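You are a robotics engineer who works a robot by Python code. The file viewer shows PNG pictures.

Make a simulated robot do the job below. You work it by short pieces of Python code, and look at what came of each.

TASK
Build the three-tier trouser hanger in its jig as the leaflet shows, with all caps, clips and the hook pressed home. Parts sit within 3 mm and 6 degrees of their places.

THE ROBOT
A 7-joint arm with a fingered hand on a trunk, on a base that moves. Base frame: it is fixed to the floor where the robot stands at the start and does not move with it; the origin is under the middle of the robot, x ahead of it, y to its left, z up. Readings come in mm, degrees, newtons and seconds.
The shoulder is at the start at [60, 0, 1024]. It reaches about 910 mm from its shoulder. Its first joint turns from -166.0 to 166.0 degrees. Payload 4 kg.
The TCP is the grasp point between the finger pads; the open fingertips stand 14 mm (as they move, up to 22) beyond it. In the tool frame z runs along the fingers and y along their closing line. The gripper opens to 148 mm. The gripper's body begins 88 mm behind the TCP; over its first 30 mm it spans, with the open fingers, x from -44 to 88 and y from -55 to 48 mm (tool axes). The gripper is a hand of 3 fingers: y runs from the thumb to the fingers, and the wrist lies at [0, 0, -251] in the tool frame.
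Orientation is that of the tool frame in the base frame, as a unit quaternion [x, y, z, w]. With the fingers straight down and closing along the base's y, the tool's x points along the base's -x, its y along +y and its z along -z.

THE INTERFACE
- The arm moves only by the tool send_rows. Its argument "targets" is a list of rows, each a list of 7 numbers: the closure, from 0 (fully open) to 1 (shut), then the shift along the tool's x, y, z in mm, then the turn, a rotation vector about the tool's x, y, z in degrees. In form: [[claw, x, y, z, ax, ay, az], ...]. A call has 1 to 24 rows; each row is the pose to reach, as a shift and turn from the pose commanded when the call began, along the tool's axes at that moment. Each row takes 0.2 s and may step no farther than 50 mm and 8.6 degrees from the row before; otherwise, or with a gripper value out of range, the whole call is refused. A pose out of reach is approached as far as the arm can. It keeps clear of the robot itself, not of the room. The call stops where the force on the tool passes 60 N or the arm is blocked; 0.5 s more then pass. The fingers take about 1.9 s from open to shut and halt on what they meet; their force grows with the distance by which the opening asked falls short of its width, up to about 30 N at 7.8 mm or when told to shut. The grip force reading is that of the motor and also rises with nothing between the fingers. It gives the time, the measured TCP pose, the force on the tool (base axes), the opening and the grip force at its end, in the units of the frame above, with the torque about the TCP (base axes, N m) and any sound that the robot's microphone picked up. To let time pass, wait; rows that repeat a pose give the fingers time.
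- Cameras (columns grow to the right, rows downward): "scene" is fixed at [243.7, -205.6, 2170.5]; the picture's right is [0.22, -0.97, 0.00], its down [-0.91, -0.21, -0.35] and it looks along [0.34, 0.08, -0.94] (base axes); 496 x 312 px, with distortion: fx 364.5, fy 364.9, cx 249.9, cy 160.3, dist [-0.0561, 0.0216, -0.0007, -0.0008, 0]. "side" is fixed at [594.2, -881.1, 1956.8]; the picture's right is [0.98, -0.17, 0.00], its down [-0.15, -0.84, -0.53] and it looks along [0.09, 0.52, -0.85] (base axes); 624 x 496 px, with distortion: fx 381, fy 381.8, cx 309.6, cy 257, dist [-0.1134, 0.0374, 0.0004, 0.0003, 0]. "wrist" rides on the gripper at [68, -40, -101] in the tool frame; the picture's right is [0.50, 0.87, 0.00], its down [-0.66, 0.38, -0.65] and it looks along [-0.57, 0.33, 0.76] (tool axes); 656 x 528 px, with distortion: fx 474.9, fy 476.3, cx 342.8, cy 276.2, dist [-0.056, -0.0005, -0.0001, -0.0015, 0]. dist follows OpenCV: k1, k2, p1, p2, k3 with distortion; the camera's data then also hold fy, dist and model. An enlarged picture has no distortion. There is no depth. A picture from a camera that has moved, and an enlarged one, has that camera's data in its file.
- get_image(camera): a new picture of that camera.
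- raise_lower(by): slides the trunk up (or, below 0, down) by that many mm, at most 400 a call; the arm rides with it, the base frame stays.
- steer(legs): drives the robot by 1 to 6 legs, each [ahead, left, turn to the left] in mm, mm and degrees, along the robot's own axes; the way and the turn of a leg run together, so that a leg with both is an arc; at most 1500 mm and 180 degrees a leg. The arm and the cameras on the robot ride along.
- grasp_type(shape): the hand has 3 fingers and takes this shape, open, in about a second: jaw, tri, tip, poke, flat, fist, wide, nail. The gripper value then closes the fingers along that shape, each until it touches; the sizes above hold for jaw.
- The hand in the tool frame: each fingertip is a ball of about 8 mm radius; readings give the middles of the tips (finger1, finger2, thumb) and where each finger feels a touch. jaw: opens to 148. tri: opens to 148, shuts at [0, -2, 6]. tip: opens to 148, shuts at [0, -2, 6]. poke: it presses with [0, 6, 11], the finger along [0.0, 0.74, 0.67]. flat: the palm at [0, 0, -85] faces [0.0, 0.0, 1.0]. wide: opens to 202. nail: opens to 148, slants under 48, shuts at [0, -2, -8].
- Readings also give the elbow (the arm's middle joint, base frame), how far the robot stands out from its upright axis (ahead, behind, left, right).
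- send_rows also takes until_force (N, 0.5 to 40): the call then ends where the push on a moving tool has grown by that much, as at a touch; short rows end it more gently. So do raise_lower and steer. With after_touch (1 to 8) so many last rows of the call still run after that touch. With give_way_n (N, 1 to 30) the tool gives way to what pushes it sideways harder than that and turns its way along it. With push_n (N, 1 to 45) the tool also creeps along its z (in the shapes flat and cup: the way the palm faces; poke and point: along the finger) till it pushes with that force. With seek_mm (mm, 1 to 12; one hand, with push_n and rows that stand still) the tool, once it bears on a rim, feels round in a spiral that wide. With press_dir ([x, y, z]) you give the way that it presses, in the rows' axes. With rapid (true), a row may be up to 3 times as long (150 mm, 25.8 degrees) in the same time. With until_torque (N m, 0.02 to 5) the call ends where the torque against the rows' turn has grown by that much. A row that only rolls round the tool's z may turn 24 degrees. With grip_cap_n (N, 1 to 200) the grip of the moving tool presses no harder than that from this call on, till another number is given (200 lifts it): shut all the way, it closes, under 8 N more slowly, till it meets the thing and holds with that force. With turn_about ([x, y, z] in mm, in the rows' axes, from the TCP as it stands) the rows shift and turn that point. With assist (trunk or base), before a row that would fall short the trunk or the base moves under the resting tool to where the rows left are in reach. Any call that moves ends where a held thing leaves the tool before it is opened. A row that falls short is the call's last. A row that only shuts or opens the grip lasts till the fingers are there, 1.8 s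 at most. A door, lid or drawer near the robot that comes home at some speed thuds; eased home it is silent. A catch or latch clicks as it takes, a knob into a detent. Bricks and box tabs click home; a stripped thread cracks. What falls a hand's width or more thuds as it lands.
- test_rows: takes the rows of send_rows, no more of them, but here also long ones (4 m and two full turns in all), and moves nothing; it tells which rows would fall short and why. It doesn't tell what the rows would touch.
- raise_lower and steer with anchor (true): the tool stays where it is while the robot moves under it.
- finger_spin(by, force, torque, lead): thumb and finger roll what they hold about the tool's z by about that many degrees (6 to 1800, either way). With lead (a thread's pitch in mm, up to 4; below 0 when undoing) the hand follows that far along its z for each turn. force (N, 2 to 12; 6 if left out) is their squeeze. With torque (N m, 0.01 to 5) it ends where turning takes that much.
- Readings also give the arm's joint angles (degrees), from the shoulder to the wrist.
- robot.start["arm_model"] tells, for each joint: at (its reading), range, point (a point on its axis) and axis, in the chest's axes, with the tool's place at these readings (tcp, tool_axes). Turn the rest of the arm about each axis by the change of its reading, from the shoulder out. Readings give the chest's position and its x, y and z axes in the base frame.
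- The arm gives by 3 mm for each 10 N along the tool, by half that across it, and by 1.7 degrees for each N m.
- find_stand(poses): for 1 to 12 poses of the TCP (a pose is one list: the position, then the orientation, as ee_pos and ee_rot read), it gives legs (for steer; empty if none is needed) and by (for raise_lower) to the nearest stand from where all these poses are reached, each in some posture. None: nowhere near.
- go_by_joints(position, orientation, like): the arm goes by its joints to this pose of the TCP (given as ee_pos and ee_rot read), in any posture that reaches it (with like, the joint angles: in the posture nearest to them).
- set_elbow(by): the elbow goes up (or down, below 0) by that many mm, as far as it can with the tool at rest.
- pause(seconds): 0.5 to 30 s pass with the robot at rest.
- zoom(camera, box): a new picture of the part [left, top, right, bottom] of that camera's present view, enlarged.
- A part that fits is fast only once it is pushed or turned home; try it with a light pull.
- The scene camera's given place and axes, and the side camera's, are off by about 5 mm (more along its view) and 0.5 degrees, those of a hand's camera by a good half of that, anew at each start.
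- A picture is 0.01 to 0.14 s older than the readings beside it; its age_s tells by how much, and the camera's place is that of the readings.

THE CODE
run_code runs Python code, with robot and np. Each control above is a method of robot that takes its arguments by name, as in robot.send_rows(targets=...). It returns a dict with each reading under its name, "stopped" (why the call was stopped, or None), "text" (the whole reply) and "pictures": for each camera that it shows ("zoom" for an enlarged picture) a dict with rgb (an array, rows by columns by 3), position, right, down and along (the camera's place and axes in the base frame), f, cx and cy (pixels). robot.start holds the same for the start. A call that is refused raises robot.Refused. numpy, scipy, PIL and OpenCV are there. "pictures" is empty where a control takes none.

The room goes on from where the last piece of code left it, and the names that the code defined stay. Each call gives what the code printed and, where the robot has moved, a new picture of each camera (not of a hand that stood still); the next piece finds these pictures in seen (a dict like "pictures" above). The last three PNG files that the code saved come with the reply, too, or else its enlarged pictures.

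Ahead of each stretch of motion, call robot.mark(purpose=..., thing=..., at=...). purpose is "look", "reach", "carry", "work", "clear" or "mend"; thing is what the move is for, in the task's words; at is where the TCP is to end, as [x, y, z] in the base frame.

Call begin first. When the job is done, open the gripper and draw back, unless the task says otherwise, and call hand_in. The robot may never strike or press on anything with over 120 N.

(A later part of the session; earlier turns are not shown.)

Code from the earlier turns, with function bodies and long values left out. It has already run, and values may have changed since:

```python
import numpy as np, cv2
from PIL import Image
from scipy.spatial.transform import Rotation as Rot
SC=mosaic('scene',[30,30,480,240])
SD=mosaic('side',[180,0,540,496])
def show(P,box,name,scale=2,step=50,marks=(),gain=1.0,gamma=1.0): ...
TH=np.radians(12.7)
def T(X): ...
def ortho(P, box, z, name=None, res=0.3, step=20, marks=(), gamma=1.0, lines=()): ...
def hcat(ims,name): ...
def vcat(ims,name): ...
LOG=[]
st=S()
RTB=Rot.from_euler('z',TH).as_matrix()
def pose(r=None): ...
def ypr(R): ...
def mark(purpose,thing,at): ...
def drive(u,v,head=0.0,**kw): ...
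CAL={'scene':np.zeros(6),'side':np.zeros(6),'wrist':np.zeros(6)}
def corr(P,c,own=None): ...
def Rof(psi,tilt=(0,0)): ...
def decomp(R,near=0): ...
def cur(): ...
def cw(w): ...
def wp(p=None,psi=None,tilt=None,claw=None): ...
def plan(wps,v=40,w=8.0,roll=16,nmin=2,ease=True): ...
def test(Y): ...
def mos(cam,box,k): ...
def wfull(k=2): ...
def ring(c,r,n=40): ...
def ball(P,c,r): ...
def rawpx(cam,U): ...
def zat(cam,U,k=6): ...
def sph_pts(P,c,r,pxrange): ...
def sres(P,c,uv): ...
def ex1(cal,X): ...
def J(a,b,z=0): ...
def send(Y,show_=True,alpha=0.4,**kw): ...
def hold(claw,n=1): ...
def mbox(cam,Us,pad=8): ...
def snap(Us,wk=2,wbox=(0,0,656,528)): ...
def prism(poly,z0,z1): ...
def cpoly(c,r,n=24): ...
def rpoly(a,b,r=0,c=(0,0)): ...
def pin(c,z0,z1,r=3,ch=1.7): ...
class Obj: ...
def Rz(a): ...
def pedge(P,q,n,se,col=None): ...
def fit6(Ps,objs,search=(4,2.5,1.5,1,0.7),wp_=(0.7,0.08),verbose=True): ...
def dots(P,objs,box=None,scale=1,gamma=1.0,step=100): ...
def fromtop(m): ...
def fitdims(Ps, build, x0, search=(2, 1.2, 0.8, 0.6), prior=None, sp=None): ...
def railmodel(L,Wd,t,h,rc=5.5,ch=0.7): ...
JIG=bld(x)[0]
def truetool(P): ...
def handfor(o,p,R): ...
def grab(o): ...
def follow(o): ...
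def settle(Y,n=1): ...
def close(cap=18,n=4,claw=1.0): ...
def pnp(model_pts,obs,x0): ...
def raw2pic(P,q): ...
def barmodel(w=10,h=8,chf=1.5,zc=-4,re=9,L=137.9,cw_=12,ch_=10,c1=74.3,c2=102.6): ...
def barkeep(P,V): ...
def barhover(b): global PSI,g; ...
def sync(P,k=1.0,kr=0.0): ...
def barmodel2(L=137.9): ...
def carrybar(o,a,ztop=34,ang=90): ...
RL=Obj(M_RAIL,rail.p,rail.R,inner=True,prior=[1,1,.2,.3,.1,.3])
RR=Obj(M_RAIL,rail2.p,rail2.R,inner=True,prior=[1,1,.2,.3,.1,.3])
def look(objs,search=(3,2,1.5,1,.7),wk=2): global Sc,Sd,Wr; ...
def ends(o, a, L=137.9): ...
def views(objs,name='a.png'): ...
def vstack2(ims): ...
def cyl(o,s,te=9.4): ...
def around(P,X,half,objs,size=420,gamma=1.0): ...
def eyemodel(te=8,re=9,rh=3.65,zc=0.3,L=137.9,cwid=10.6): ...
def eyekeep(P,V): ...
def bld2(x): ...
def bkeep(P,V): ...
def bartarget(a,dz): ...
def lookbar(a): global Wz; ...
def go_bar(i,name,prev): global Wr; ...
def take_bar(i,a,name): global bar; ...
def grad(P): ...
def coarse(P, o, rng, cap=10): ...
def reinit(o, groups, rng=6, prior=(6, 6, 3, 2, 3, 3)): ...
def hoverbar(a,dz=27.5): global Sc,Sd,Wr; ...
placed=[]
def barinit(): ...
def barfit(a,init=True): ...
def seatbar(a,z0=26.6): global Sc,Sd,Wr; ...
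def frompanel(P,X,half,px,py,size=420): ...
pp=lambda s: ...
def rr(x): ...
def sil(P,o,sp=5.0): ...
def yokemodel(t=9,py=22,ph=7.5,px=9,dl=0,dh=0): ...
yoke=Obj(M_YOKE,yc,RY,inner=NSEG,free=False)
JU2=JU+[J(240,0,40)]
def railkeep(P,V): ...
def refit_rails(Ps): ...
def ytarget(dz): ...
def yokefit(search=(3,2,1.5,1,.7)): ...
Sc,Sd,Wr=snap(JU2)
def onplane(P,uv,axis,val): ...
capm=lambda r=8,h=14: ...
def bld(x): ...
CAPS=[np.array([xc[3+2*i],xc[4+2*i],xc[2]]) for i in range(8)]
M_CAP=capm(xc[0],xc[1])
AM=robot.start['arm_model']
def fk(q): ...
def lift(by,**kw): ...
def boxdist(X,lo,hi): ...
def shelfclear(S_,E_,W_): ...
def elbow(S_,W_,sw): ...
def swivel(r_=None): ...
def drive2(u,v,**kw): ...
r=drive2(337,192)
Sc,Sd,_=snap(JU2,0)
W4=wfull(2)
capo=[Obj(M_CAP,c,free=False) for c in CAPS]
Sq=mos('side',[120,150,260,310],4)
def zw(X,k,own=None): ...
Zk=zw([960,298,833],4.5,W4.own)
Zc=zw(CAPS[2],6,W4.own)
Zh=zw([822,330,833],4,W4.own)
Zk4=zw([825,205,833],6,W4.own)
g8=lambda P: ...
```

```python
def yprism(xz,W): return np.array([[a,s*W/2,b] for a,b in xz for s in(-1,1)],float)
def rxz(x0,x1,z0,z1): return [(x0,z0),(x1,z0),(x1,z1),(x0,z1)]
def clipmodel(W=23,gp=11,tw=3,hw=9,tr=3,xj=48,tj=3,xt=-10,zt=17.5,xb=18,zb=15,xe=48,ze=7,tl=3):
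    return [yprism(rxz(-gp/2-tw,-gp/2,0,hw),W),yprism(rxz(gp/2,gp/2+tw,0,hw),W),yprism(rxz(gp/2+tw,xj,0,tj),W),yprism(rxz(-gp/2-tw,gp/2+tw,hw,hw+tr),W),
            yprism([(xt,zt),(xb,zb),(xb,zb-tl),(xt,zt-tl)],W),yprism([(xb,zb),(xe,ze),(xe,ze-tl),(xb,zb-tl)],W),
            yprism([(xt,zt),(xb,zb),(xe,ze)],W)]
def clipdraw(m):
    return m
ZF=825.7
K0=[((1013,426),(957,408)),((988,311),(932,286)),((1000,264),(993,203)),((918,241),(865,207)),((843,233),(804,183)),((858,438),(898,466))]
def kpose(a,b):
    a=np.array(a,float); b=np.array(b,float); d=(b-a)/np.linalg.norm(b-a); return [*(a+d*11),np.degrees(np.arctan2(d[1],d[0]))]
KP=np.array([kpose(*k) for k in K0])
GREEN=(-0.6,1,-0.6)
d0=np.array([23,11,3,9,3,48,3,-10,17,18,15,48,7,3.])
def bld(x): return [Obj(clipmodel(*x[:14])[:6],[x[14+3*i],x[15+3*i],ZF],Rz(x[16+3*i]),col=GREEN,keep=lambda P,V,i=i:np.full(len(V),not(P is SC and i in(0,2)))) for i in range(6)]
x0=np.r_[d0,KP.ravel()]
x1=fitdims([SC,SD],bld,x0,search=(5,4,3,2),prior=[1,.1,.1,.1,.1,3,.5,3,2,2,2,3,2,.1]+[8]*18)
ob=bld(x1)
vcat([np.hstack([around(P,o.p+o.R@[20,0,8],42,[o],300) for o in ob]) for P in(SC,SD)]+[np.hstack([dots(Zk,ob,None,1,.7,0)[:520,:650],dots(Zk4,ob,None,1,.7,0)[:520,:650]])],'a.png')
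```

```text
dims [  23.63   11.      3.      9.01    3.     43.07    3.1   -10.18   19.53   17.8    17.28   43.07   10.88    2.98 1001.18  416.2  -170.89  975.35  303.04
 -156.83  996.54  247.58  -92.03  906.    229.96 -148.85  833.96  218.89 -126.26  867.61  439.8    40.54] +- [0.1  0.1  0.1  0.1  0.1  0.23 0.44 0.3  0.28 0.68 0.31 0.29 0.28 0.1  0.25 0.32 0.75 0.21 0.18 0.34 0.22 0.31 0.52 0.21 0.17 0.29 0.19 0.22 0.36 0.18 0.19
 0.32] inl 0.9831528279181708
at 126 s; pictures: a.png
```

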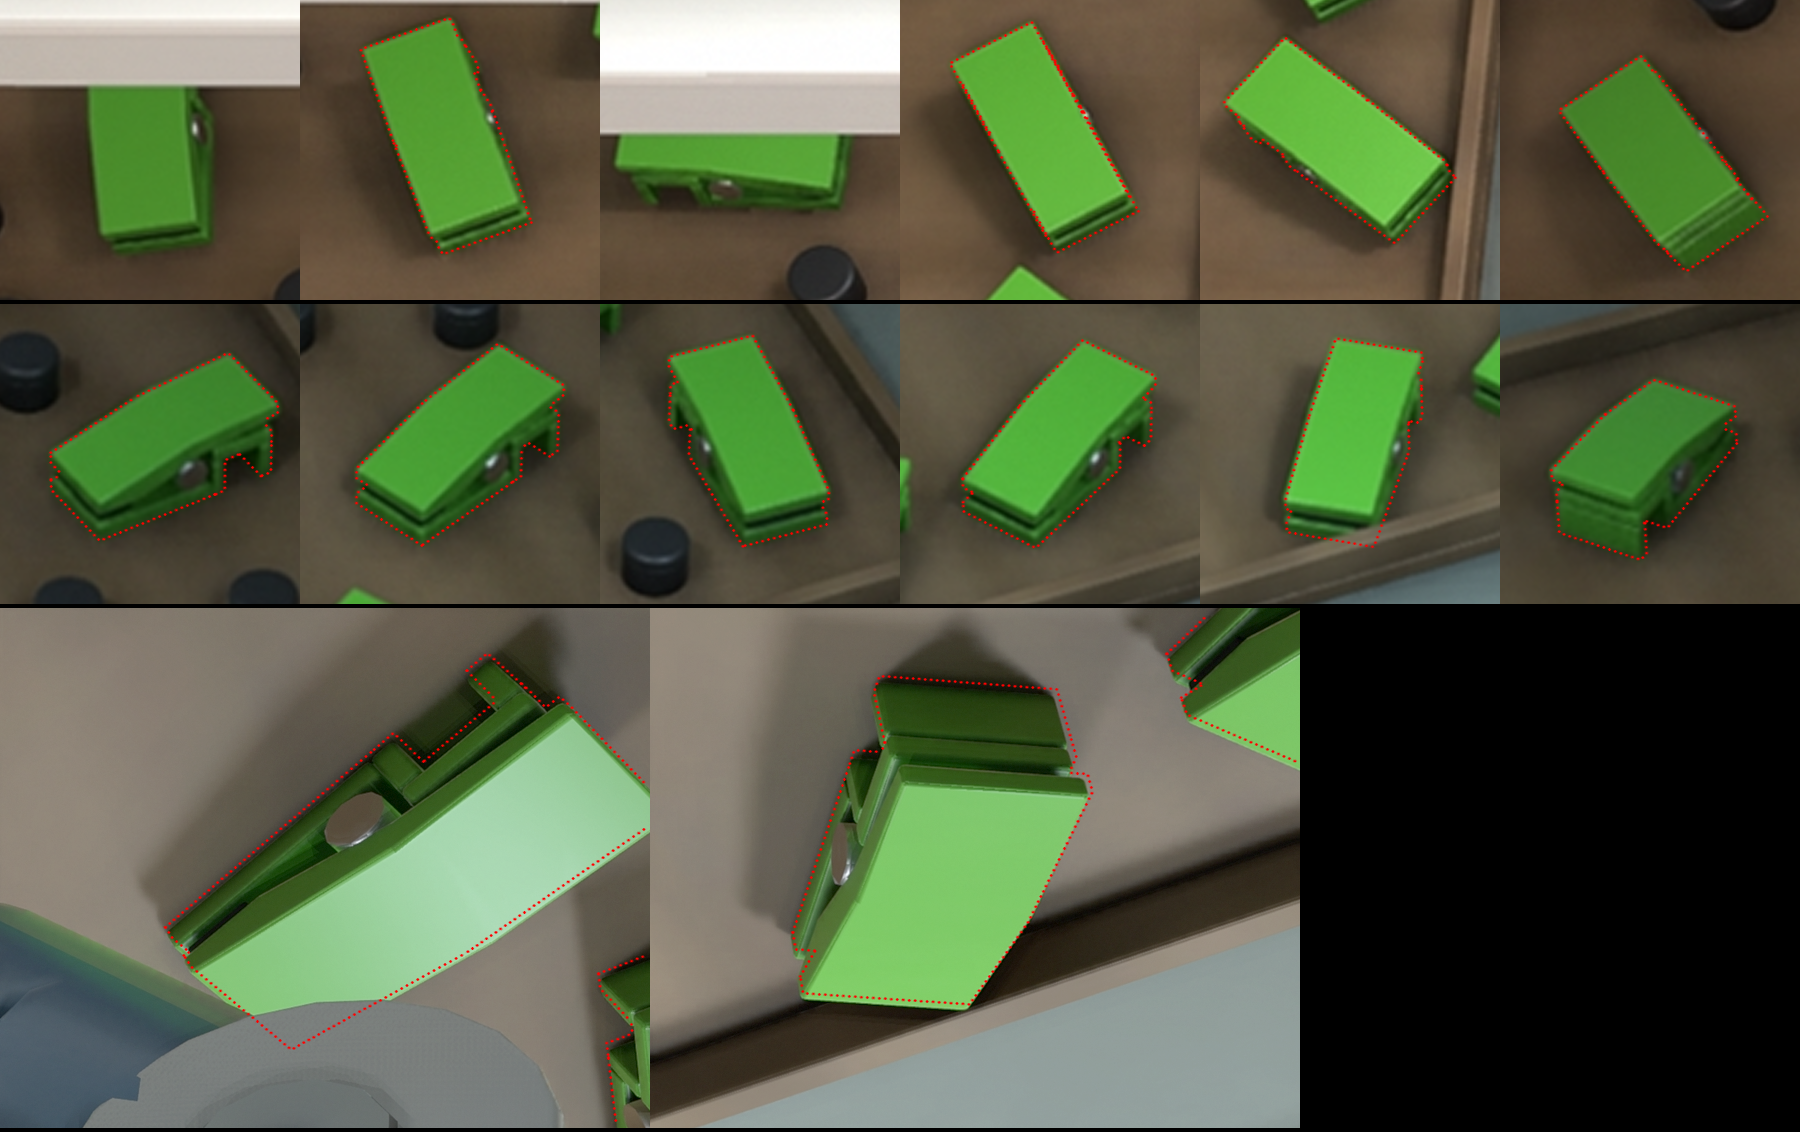

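```python
KD=x1[:14].copy(); clips=bld(x1)
for o in clips: o.free=False; o.keep=None
# tray walls from the pictures
hcat([ortho(P,[725,775,420,520],836,res=0.15,step=10) for P in (SC,SD,W4)][:2]+[],'a.png')
vcat([np.hstack([ortho(P,[725,835,420,520],836,res=0.2,step=10) for P in (SC,SD,W4)]),np.hstack([ortho(P,[775,855,155,255],836,res=0.2,step=10) for P in (SC,SD,W4)])],'a.png')
WALL=dict(u0=743.5,u1=1029.5,v0=173.5,v1=500.5,z=836.)
incap=list(range(8)); inclip=list(range(6)); hookin=True
def cloud(skipcap=None,skipclip=None):
    Q=[]
    for i in incap:
        if i!=skipcap: Q+=[ring(CAPS[i]+[0,0,-z],8.7,24) for z in(0,6)]
    for i in inclip:
        if i==skipclip: continue
        o=clips[i]; X,Y_=np.meshgrid(np.linspace(-10,43,28),np.linspace(-11.8,11.8,12)); X=X.ravel(); Y_=Y_.ravel(); top=np.interp(X,[-10,18,43],[19.5,17.3,10.9])
        for f in(1,.5): Q.append(np.c_[X,Y_,top*f]@o.R.T+o.p)
    if hookin: X,Y_=np.meshgrid(np.linspace(797,850,20),np.linspace(300,393,30)); Q.append(np.c_[X.ravel(),Y_.ravel(),np.full(X.size,836)])
    W=WALL
    for k in(0,3,6):
        for z in(W['z'],W['z']-5):
            t=np.arange(W['u0'],W['u1'],2.); Q+=[np.c_[t,0*t+W['v0']-k,0*t+z],np.c_[t,0*t+W['v1']+k,0*t+z]]
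            t=np.arange(W['v0'],W['v1'],2.); Q+=[np.c_[0*t+W['u0']-k,t,0*t+z],np.c_[0*t+W['u1']+k,t,0*t+z]]
    return np.vstack(Q)
from scipy.spatial import cKDTree
def fingers(p,psi,r):
    out=[]
    for a in(psi-90,psi+150,psi+30):
        d=np.array([np.cos(np.radians(a)),np.sin(np.radians(a)),0]); t=np.linspace(0,1,8)[:,None]
        out.append(np.asarray(p)+[0,0,-6]+d*(r+t*24)+t*[0,0,22])
    return np.vstack(out)
for i in range(8):
    K=cKDTree(cloud(skipcap=i))
    print(i,CAPS[i],[(ps,round(K.query(fingers([*CAPS[i][:2],841.5],ps,21))[0].min()-10,1)) for ps in range(-120,0,15)])
```

```text
0 [965.71 459.93 837.66] [(-120, np.float64(-1.7)), (-105, np.float64(-3.1)), (-90, np.float64(-3.3)), (-75, np.float64(-2.8)), (-60, np.float64(-4.2)), (-45, np.float64(-1.3)), (-30, np.float64(4.6)), (-15, np.float64(1.3))]
1 [929.73 441.41 837.66] [(-120, np.float64(-5.7)), (-105, np.float64(-4.9)), (-90, np.float64(-2.4)), (-75, np.float64(-0.9)), (-60, np.float64(-1.2)), (-45, np.float64(3.5)), (-30, np.float64(0.5)), (-15, np.float64(-5.1))]
2 [938.83 366.03 837.66] [(-120, np.float64(8.3)), (-105, np.float64(2.7)), (-90, np.float64(1.3)), (-75, np.float64(6.1)), (-60, np.float64(2.8)), (-45, np.float64(1.7)), (-30, np.float64(5.1)), (-15, np.float64(11.5))]
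3 [985.03 350.03 837.66] [(-120, np.float64(-5.3)), (-105, np.float64(1.7)), (-90, np.float64(5.0)), (-75, np.float64(6.9)), (-60, np.float64(5.2)), (-45, np.float64(5.2)), (-30, np.float64(-2.3)), (-15, np.float64(-7.0))]
4 [957.59 204.25 837.66] [(-120, np.float64(-7.3)), (-105, np.float64(-4.9)), (-90, np.float64(-1.2)), (-75, np.float64(2.4)), (-60, np.float64(3.6)), (-45, np.float64(-2.3)), (-30, np.float64(-7.5)), (-15, np.float64(-7.7))]
5 [811.18 488.47 837.66] [(-120, np.float64(-8.4)), (-105, np.float64(-9.2)), (-90, np.float64(-9.4)), (-75, np.float64(-7.5)), (-60, np.float64(-7.0)), (-45, np.float64(-7.7)), (-30, np.float64(-9.0)), (-15, np.float64(-9.0))]
6 [756.35 444.43 837.66] [(-120, np.float64(-9.0)), (-105, np.float64(-8.4)), (-90, np.float64(-7.6)), (-75, np.float64(-8.4)), (-60, np.float64(-9.1)), (-45, np.float64(-8.9)), (-30, np.float64(-7.5)), (-15, np.float64(-8.9))]
7 [767.71 281.38 837.66] [(-120, np.float64(-6.0)), (-105, np.float64(-7.3)), (-90, np.float64(-7.3)), (-75, np.float64(-7.3)), (-60, np.float64(-5.9)), (-45, np.float64(-2.7)), (-30, np.float64(1.8)), (-15, np.float64(-2.7))]
at 126 s; pictures: a.png
```

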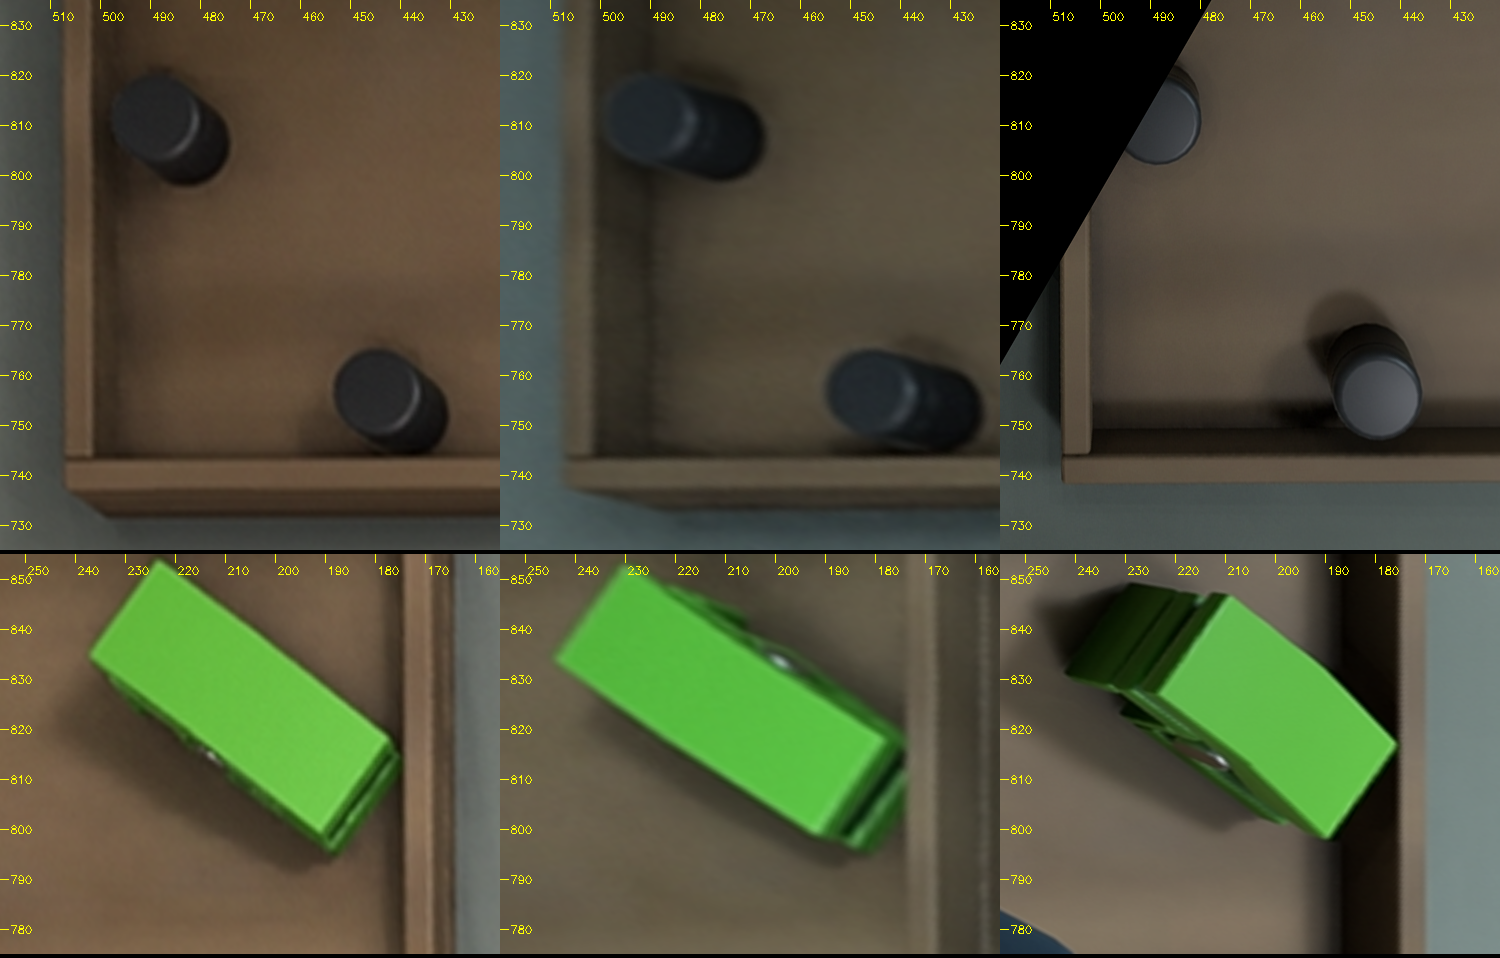

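```python
WALL.update(u0=743.8,v0=174.5,v1=501.5,z=835.7)
def trayobjs(skip=None): return [Obj(M_CAP,CAPS[i],free=False) for i in incap if i!=skip]+[clips[i] for i in inclip]
def lookcap(i):
    global Wr,cap
    Wr=wfull(2); O=trayobjs(); fit6([Wr],O,search=(4,3,2,1,.7),wp_=(2,.1),verbose=False)
    cap=Obj(M_CAP,CAPS[i],prior=[3,3,.3,.1,.1,.1]); O=trayobjs(i); fit6([Wr],[cap]+O,search=(1.5,1,.7),wp_=(2,.1))
    Image.fromarray(dots(Wr,[cap]+O,None,.8,.7)).save('a.png')
i=2; PSI=-135; c=CAPS[i]
mark('reach','first cap',[c[0],c[1],842])
Y=plan([wp([c[0]-8,c[1]+6,905],PSI,(0,0),cw(26)),wp([c[0],c[1],876]),wp([c[0],c[1],866])],v=30); print(len(Y))
r=send(settle(Y)); print(swivel()[:2])
lookcap(i); sync(Wr,0.7,0.5)
```

```text
7
t 127.4 pos [936.15 364.1  865.9 ] yaw/lean [-134.8    -0.14    0.08] F [-0.36 -0.23 -0.4 ] Tq [ 0.    0.02 -0.01] w 24.9 g 0.1 stop None
   tips [[17.8, 9.6, 6.2], [-17.5, 10.4, 5.8], [-0.3, -21.1, 6.6]] elbow [ 623.21  443.34 1150.5 ] q [-55.7, 86.9, -82.6, 76.5, 85.3, 83.7, 24.5] chest [ 342.7   185.19 1137.3 ]
    {"joints allow a turn about the tool's z of": [140.0, -200.0]}
   reading-aim [-2.68 -1.93 -0.1 ] [0.08 0.14 0.2 ]
(np.float64(82.24500930777317), np.float64(150.775810208764))
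obj [938.08 366.9  837.63] rpy [-0. -0. -0.] +- [0.29 0.27 0.29 0.1  0.1  0.1 ]
wrist own [ 1.08  0.99 -1.08] [-0.02  0.06  0.12]
inliers [('wrist', 30, 23), ('wrist', 9, 6), ('wrist', 14, 8), ('wrist', 1, 0), ('wrist', 43, 43), ('wrist', 45, 45), ('wrist', 18, 9), ('wrist', 10, 9), ('wrist', 14, 8), ('wrist', 12, 9)]
true-belief [ 0.45 -0.49 -0.59] [0.04 0.19 0.28]
at 127 s; pictures: scene, wrist, side, a.png
```

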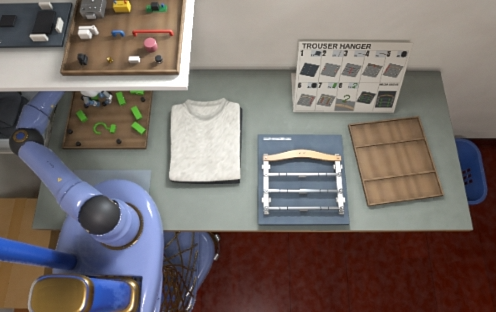

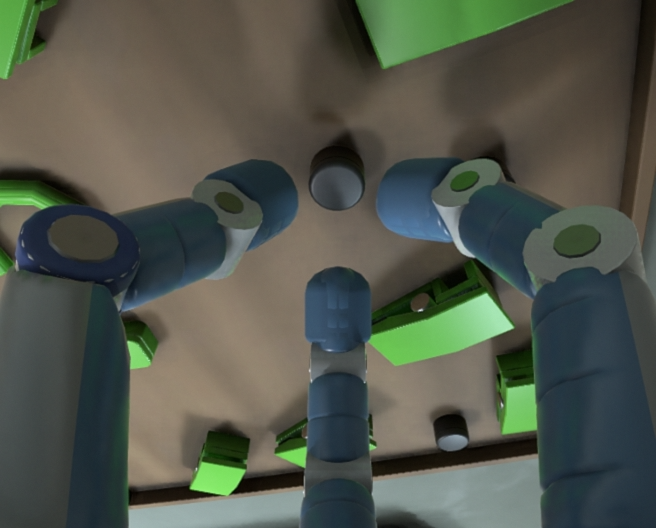

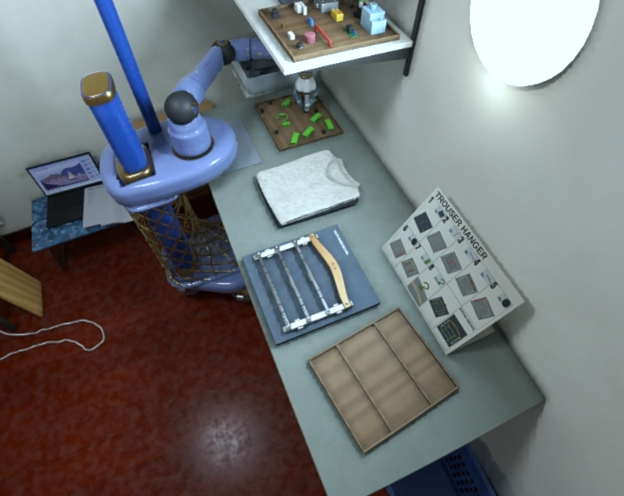

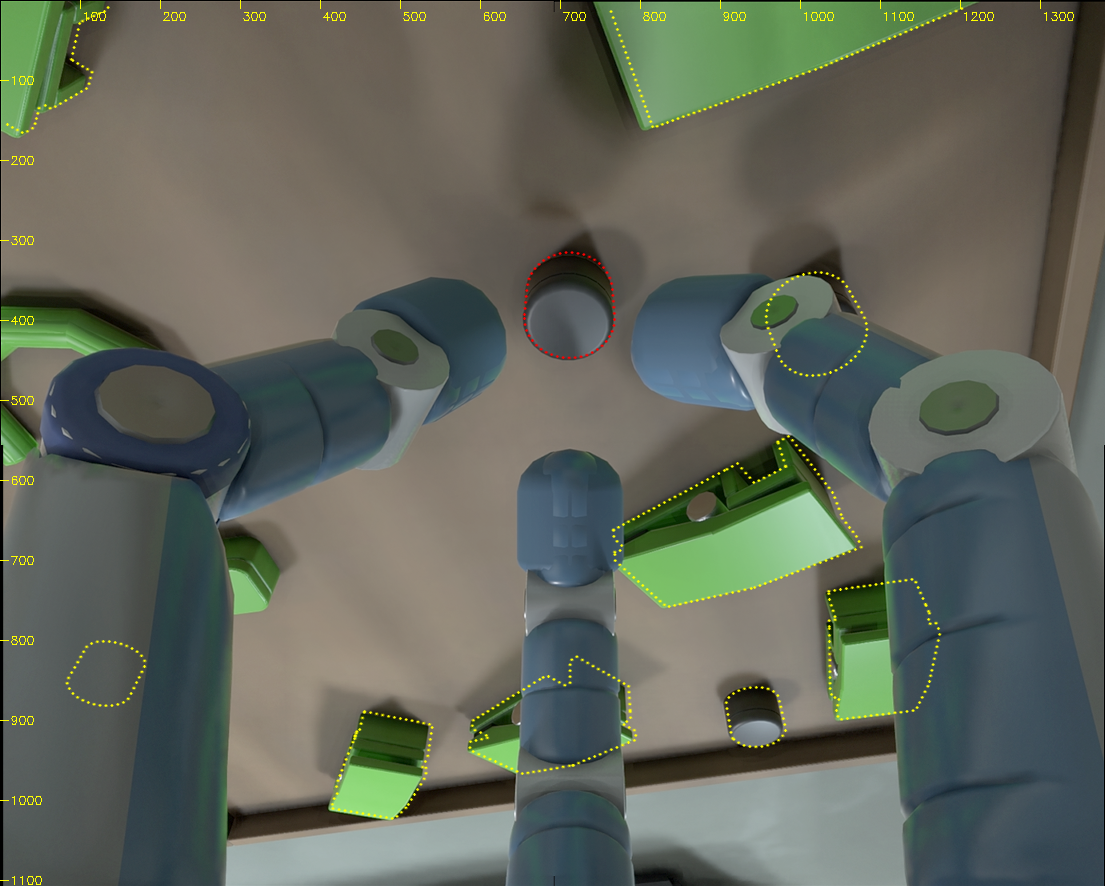

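```python
c=cap.p
r=send(plan([wp([c[0],c[1],853],PSI,(0,0)),wp([c[0],c[1],838.5])],v=4),until_force=2.5,alpha=0)
Wq=wfull(1.5); fit6([Wq],trayobjs(),search=(4,3,2,1,.7),wp_=(2,.1)); print(truetool(Wq)[0])
r=close(12)
Zc=zw(pose()[0]+[0,0,-6],3); Image.fromarray(g8(Zc)).resize((1312,1056)).save('a.png')
```

```text
t 129.9 pos [936.03 369.05 840.3 ] yaw/lean [-134.8    -0.14    0.08] F [0.31 0.03 1.2 ] Tq [-0.01  0.    0.02] w 25.5 g 0.0 stop stopped in row 9: the force on the tool changed by as much as was asked; the commanded pose now lies on the row's line, as far along as the tool got
   tips [[17.8, 9.6, 6.2], [-17.5, 10.4, 5.8], [-0.3, -21.1, 6.6]] elbow [ 623.77  442.18 1143.  ] q [-55.6, 88.4, -80.4, 75.8, 86.1, 81.2, 25.1] chest [ 342.68  185.09 1137.4 ]
    {'touch': [None, [-16.1, 11.8, 15.0], [0.8, -23.1, 14.8]], "joints allow a turn about the tool's z of": [140.0, -200.0], 'stopped in row 9': "the force on the tool changed by as much as was asked; the commanded pose now lies on the row's line, as far along as the tool got"}
time: 129.9
ee_pos: [832.0, 565.8, 840.3]
ee_rot: [0.875, 0.484, -0.001, -0.001]
ft_force: [0.3, 0.1, 1.2]
wrist_torque: [-0.01, 0.0, 0.02]
width: 25.5
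grasp_force: 0.0
shape: jaw
fingertips: [[17.8, 9.6, 6.2], [-17.5, 10.4, 5.8], [-0.3, -21.1, 6.6]]
touch: [-, [-16.1, 11.8, 15.0], [0.8, -23.1, 14.8
wrist own [ 1.99 -0.1   0.21] [0.01 0.05 0.09]
inliers [('wrist', 26, 13), ('wrist', 8, 3), ('wrist', 17, 3), ('wrist', 0, 0), ('wrist', 67, 48), ('wrist', 67, 66), ('wrist', 21, 17), ('wrist', 20, 18), ('wrist', 25, 22), ('wrist', 16, 16)]
[939.03 368.54 840.8 ]
t 131.2 pos [935.98 369.26 840.  ] yaw/lean [-134.8    -0.14    0.08] F [-0.49 -0.81  0.6 ] Tq [-0.   -0.02  0.02] w 12.8 g 12.0 stop None
   tips [[12.8, 7.3, 6.2], [-13.4, 7.3, 5.6], [0.7, -12.5, 4.9]] elbow [ 623.77  442.18 1143.  ] q [-55.6, 88.5, -80.4, 75.8, 86.1, 81.2, 25.1] chest [ 342.68  185.09 1137.4 ]
    {'mean force': [-0.14, -0.71, 1.84], 'touch': [[8.1, 4.5, 6.1], [-8.3, 5.7, 6.4], [-0.8, -7.1, 6.3]], "joints allow a turn about the tool's z of": [140.0, -200.0]}
at 131 s; pictures: scene, wrist, side, a.png
```

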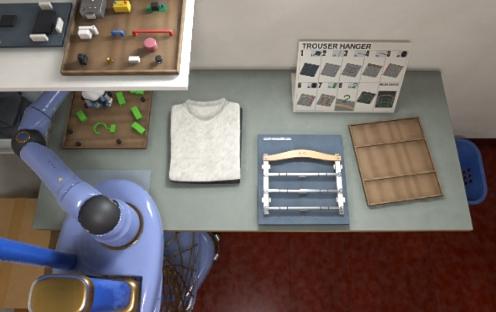

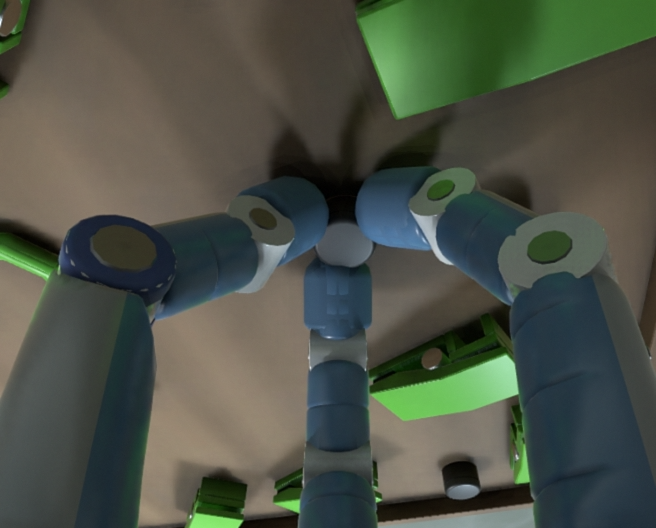

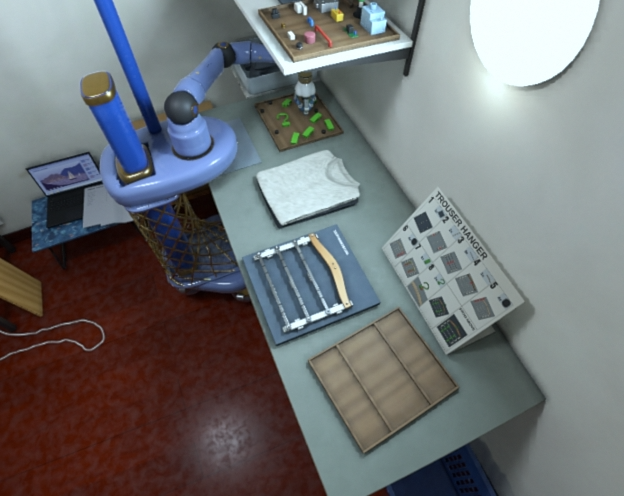

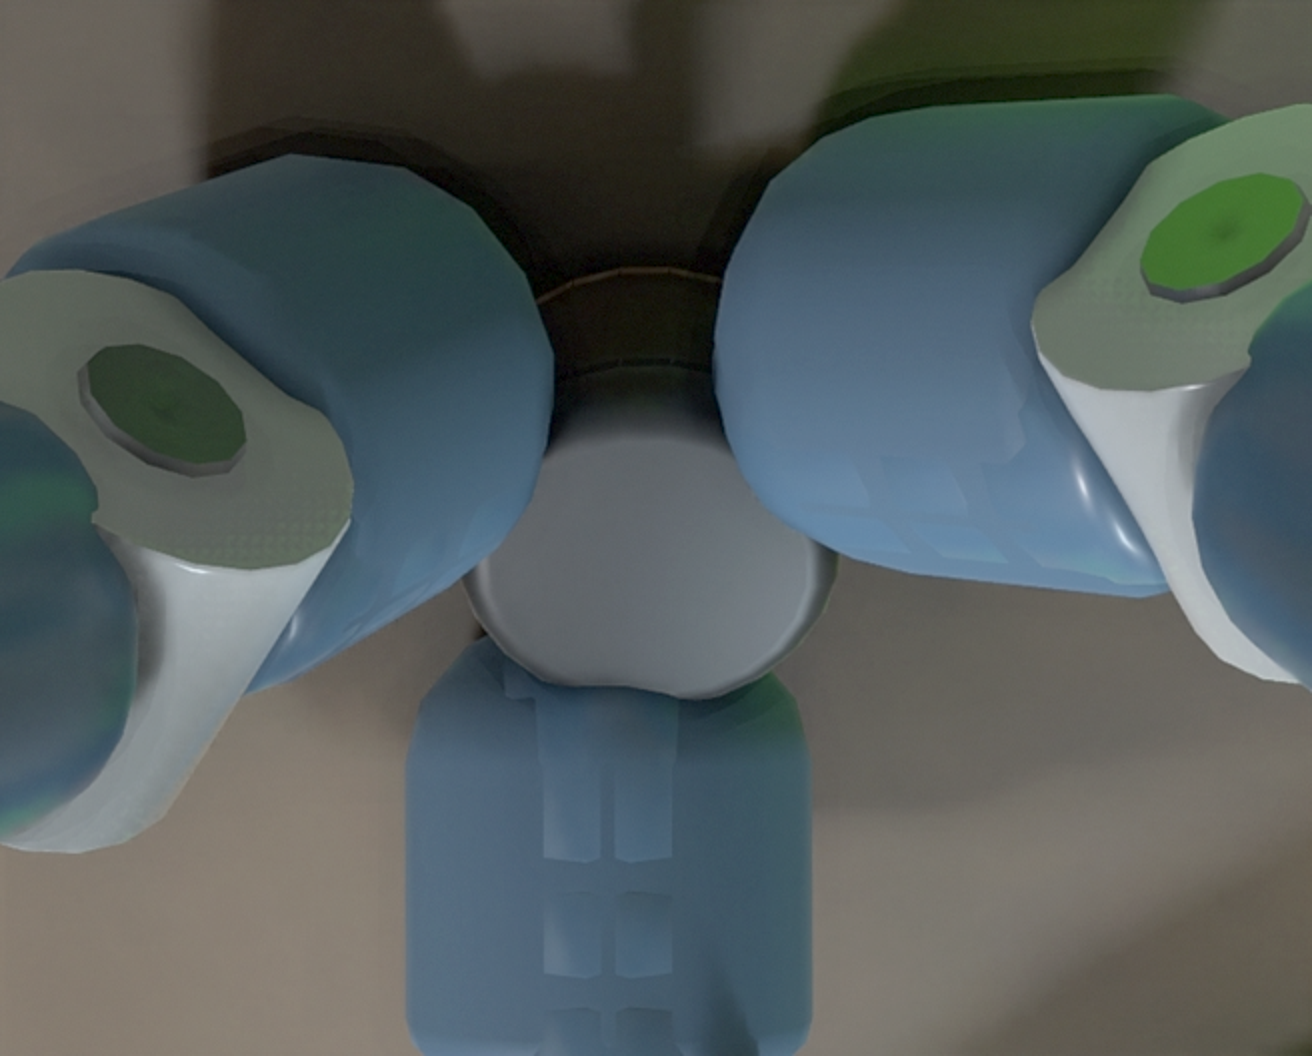

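```python
def jac(q):
    p,R,P_=fk(q); Jm=np.zeros((6,7)); Rr=np.eye(3)
    for i in range(7):
        ax=Rr@np.array(AM['axis'][i]); ax/=np.linalg.norm(ax); Jm[:3,i]=np.cross(ax,p-P_[i]); Jm[3:,i]=ax
        Rr=Rot.from_rotvec(ax*np.radians(q[i]-AM['at'][i])).as_matrix()@Rr
    return p,R,Jm
def simarm(r_,Y,wj=np.ones(7)):
    q=np.array(r_['joint angles'],float); A=RTB.T@np.array(r_['chest axes']).T; c=T(r_['chest position']); out=[]
    for y in Y:
        pt=A.T@(y[:3]-c); Rt=A.T@Rof(y[3],y[4:6])
        for it in range(12):
            p,R,Jm=jac(q); e=np.r_[pt-p,Rot.from_matrix(Rt@R.T).as_rotvec()]; e*=min(1,8/max(np.linalg.norm(e[:3]),1e-9),0.04/max(np.linalg.norm(e[3:]),1e-9))
            Jw=Jm*wj; q=q+np.degrees(wj*(np.linalg.pinv(Jw,1e-6)@e))
        rr_=dict(r_); rr_['joint angles']=q.copy(); s_=swivel(rr_); out.append((q.copy(),s_[0],s_[1]))
    return out
def state(r_,near):
    p,R=pose(r_); ps,tl=decomp(R,near); return np.r_[p,ps,tl,0]
near=-172
for a,b in zip(LOG[2:-1],LOG[3:]):
    if np.linalg.norm(np.array(a['ee_pos'])-b['ee_pos'])>100 and np.linalg.norm(np.array(a['chest position'])-b['chest position'])<10:
        xa,xb_=state(a,-135),state(b,-135); o=simarm(a,np.linspace(xa,xb_,25)[1:])
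        print(round(swivel(a)[0]),'->',round(swivel(b)[0]),'model',round(o[-1][1]))
def pinpos(side,a):
    Rr=RL if side>0 else RR; return Rr.p+Rr.R@[a-97.5,0,16.75]
x=cur(); t=pinpos(1,130); PS=-180
Y=plan([wp([x[0],x[1],872]),wp([x[0]-30,x[1]-55,908],x[3]-3),wp([t[0]+30,t[1]+70,915],PS+4),wp([t[0],t[1],903],PS),wp([t[0],t[1],894])],v=45)
print(len(Y)); o=simarm(st.r,Y); print([(round(a),round(b)) for q,a,b in o],o[-1][0]); test(Y)
```

```text
32 -> 27 model 28
25 -> 34 model 35
33 -> 20 model 20
19 -> 28 model 29
29 -> 12 model 12
12 -> 28 model 29
28 -> 8 model 8
9 -> 29 model 30
29 -> 4 model 5
6 -> 24 model 25
24 -> 12 model 12
12 -> 18 model 19
83 -> 82 model 83
23
[(81, 148), (81, 136), (81, 126), (81, 121), (81, 119), (81, 117), (80, 114), (80, 108), (80, 102), (80, 96), (80, 91), (80, 90), (80, 89), (79, 89), (79, 90), (80, 91), (80, 93), (80, 95), (80, 97), (80, 99), (80, 102), (81, 107), (81, 113)] [ 25.03  83.36 -83.51  84.27  82.56  84.29 -18.56]
every row is in reach
fingertips at the last pose, as now bent (base frame): [[684.0, -165.0, 891.0], [658.0, -171.0, 891.0], [667.0, -150.0, 892.0]]
at 131 s; pictures: scene, wrist, side
```

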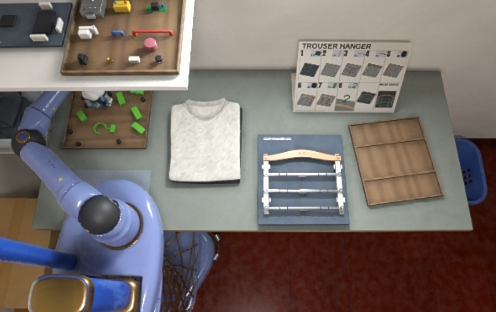

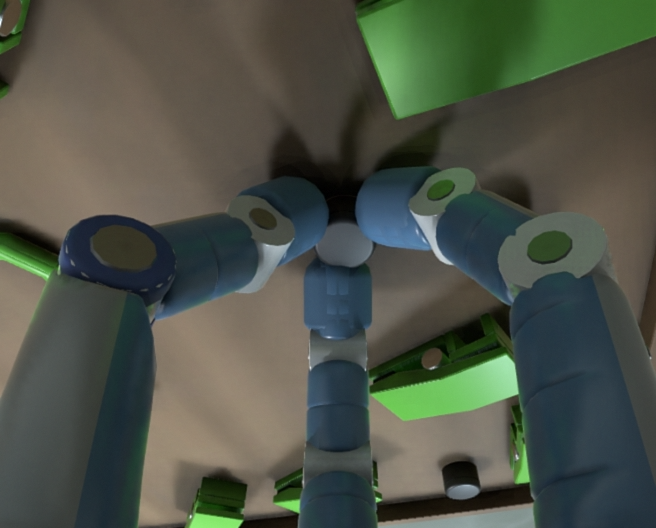

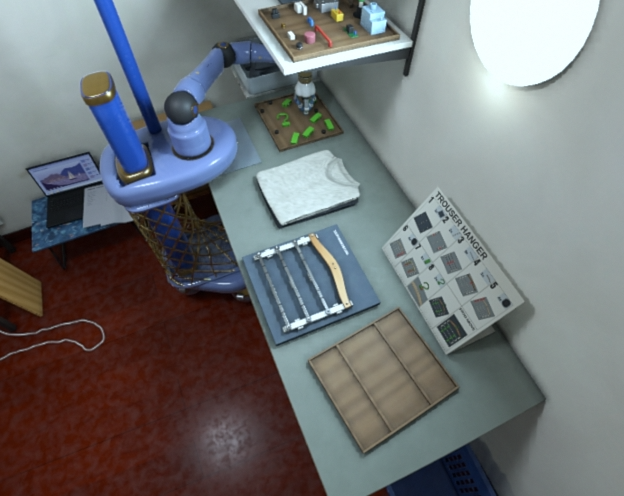

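```python
import inspect
if 2 in incap: incap.remove(2)
print(incap)
print(np.round(np.array(Y)[[0,1,2,5,10,15,20,-1]],1) if not isinstance(Y,list) else len(Y))
```

```text
[0, 1, 3, 4, 5, 6, 7]
[[ 936.   369.   867.4 -134.8    0.1    0.1    1. ]
 [ 929.6  357.4  890.  -135.4    0.1    0.1    1. ]
 [ 917.2  335.   903.  -136.6    0.1    0.1    1. ]
 [ 873.5  249.2  910.3 -141.9    0.1    0.1    1. ]
 [ 788.7   69.1  913.4 -154.7    0.1    0.1    1. ]
 [ 704.1 -117.9  914.8 -168.1    0.1    0.1    1. ]
 [ 638.7 -266.3  913.6 -177.8    0.1    0.1    1. ]
 [ 621.7 -306.3  894.  -180.     0.1    0.1    1. ]]
at 131 s; pictures: none, as the robot has not moved
```

```python
t=pinpos(1,130); print(t)
mark('carry','first cap',[t[0],t[1],880])
r=send(Y)
Wr=wfull(2)
Image.fromarray(dots(Wr,[RL,RR,JIG,yoke]+placed,None,.8,.7)).save('a.png')
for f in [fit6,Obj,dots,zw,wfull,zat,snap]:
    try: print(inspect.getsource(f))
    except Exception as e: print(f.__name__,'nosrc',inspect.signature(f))
```

```text
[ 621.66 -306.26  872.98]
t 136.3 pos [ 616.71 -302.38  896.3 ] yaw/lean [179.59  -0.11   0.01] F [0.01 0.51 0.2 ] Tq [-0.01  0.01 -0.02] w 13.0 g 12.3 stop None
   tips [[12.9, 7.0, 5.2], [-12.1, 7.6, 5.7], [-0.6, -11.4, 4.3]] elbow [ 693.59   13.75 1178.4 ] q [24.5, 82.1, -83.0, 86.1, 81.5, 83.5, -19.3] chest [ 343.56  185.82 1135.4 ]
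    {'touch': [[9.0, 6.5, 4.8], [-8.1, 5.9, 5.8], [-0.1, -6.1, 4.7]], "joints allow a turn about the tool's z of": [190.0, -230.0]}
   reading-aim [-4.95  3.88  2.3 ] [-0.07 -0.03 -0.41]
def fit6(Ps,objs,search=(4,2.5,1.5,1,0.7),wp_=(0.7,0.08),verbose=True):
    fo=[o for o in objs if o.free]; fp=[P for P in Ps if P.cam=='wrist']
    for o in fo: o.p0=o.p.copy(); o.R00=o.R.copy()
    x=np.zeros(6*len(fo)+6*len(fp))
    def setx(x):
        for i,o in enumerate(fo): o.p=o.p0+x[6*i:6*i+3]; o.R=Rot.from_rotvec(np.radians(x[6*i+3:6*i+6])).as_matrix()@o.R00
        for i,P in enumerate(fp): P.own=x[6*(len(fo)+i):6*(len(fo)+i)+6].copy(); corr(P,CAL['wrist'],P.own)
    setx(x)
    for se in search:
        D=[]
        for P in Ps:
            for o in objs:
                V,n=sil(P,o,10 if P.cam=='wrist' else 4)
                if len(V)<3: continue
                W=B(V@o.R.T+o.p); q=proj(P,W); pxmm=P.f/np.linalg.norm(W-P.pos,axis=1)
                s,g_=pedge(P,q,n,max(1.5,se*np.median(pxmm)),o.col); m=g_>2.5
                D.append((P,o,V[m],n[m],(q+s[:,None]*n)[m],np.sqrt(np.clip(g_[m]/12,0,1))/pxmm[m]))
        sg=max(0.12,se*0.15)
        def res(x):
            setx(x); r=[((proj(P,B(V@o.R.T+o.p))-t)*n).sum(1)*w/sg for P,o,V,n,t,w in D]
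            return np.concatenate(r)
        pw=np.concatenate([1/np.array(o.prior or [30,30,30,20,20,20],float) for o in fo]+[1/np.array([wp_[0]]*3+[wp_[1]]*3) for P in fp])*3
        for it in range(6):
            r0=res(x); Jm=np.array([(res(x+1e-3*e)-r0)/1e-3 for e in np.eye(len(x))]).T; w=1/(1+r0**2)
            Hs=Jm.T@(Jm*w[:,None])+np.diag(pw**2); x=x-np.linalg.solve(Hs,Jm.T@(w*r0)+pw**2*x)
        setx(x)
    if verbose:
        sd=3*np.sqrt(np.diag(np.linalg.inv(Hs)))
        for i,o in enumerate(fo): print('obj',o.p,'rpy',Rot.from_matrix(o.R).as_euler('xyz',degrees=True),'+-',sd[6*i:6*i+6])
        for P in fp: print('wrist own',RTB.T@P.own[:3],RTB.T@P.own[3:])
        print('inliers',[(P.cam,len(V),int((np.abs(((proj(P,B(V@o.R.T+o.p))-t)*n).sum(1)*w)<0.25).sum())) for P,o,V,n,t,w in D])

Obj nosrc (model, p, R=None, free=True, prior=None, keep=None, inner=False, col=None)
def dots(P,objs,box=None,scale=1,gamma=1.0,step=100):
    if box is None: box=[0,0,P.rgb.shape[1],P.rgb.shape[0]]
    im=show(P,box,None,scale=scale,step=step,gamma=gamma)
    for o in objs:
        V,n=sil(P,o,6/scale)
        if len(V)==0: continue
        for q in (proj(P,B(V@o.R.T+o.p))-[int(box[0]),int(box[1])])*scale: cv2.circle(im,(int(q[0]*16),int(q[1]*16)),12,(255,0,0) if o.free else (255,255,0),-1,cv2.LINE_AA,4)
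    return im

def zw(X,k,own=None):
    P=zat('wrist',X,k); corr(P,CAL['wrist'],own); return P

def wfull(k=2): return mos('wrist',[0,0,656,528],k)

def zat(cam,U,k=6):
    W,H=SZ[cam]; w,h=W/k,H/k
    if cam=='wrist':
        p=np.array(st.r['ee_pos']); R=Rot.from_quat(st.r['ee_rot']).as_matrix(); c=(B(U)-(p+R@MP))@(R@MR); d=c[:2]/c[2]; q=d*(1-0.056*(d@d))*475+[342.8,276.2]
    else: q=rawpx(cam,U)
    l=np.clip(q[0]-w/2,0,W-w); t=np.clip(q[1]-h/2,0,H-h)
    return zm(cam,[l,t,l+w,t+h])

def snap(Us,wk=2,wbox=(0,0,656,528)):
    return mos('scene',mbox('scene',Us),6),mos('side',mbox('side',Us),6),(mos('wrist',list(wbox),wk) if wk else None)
at 136 s; pictures: scene, wrist, side, a.png
```

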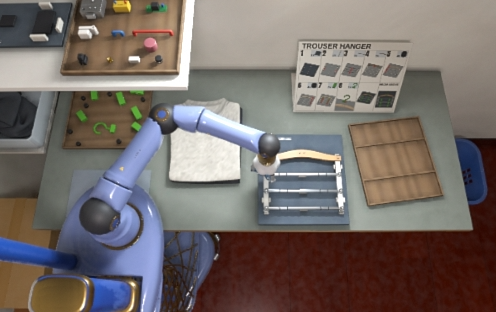

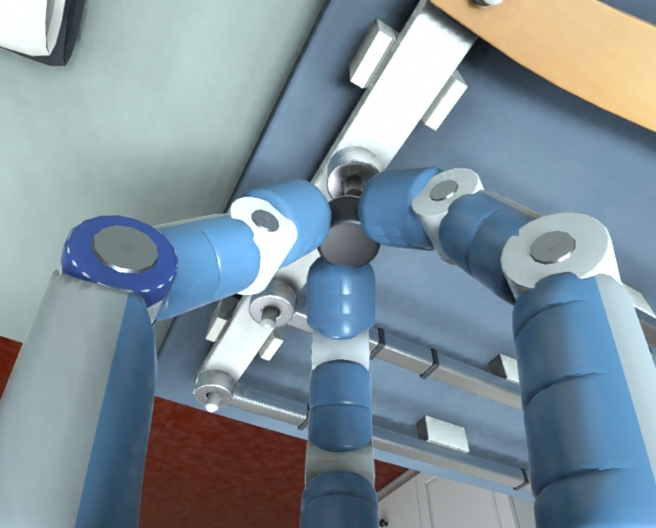

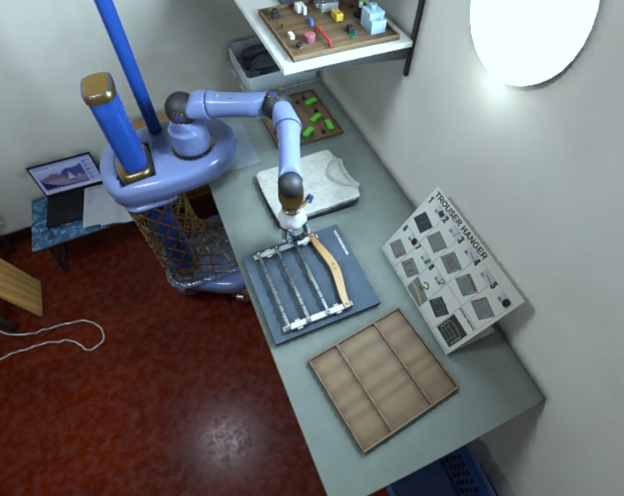

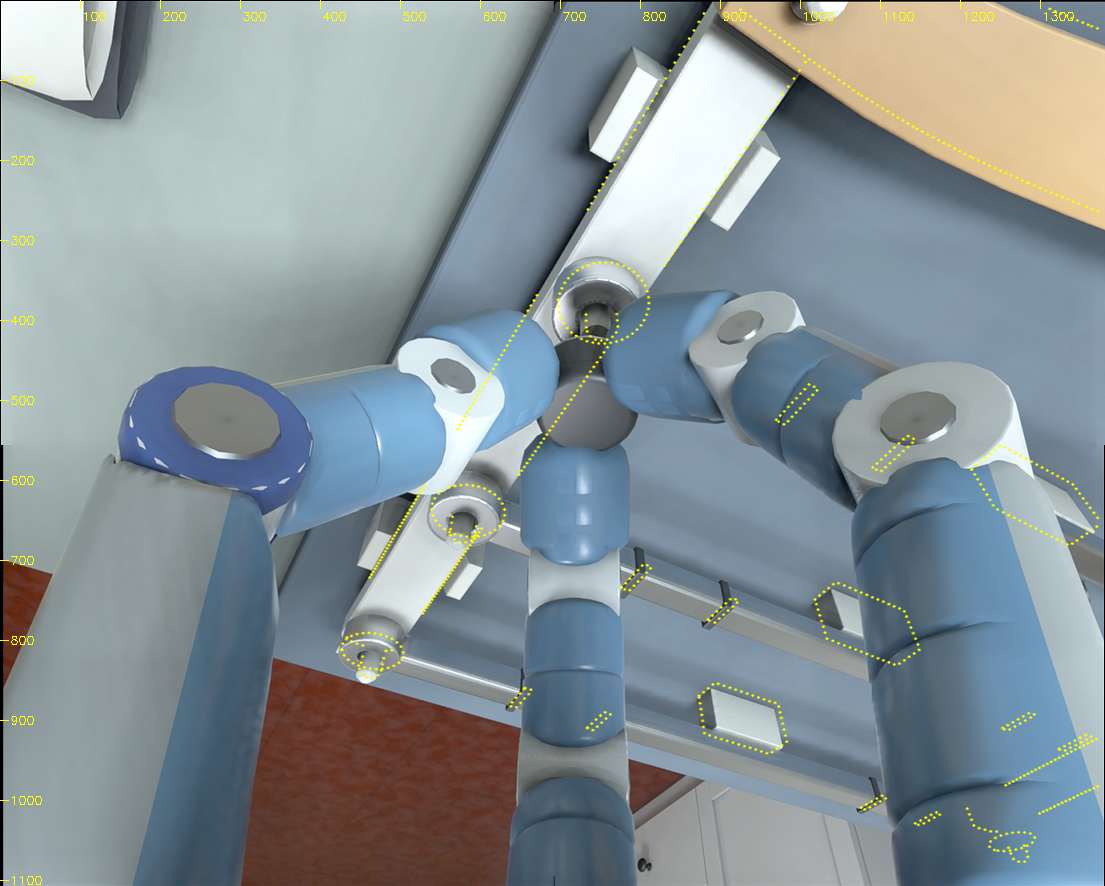

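```python
REF=[RL,RR,JIG,yoke]+placed
print([o.free for o in REF])
fit6([Wr],REF,search=(4,3,2,1,.7),wp_=(3,.15))
p,R=truetool(Wr); print(p,ypr(R))
cap=Obj(M_CAP,p+R@[0,0,3.1],prior=[2,2,1,3,3,.1]); fit6([Wr],[cap]+REF,search=(1.5,1,.7,.5),wp_=(3,.15))
p,R=truetool(Wr); print(p,ypr(R),'cap in tool',R.T@(cap.p-p))
Image.fromarray(dots(Wr,[cap]+REF,None,1,.7)).save('a.png')
Z=zw(cap.p-[0,0,14],6,Wr.own); Image.fromarray(dots(Z,[cap]+REF,None,1.5,.5)).save('b.png')
```

```text
[False, False, False, False, False, False, False]
wrist own [ 2.35 -0.16 -1.39] [-0.   0.1  0.1]
inliers [('wrist', 123, 105), ('wrist', 5, 3), ('wrist', 31, 30), ('wrist', 77, 66), ('wrist', 19, 6), ('wrist', 41, 27), ('wrist', 31, 14)]
[ 619.38 -302.62  895.96] [179.7   -0.29  -0.03]
obj [ 619.03 -303.22  893.  ] rpy [-0.1   0.02 -0.  ] +- [0.69 0.54 0.93 2.94 2.95 0.1 ]
wrist own [-0.39  0.24 -0.57] [-0.05  0.08  0.13]
inliers [('wrist', 9, 9), ('wrist', 110, 93), ('wrist', 1, 1), ('wrist', 12, 12), ('wrist', 0, 0), ('wrist', 22, 21), ('wrist', 31, 21), ('wrist', 13, 10)]
[ 616.68 -302.33  896.79] [179.72  -0.27  -0.08] cap in tool [2.37 0.87 3.77]
at 136 s; pictures: a.png, b.png
```

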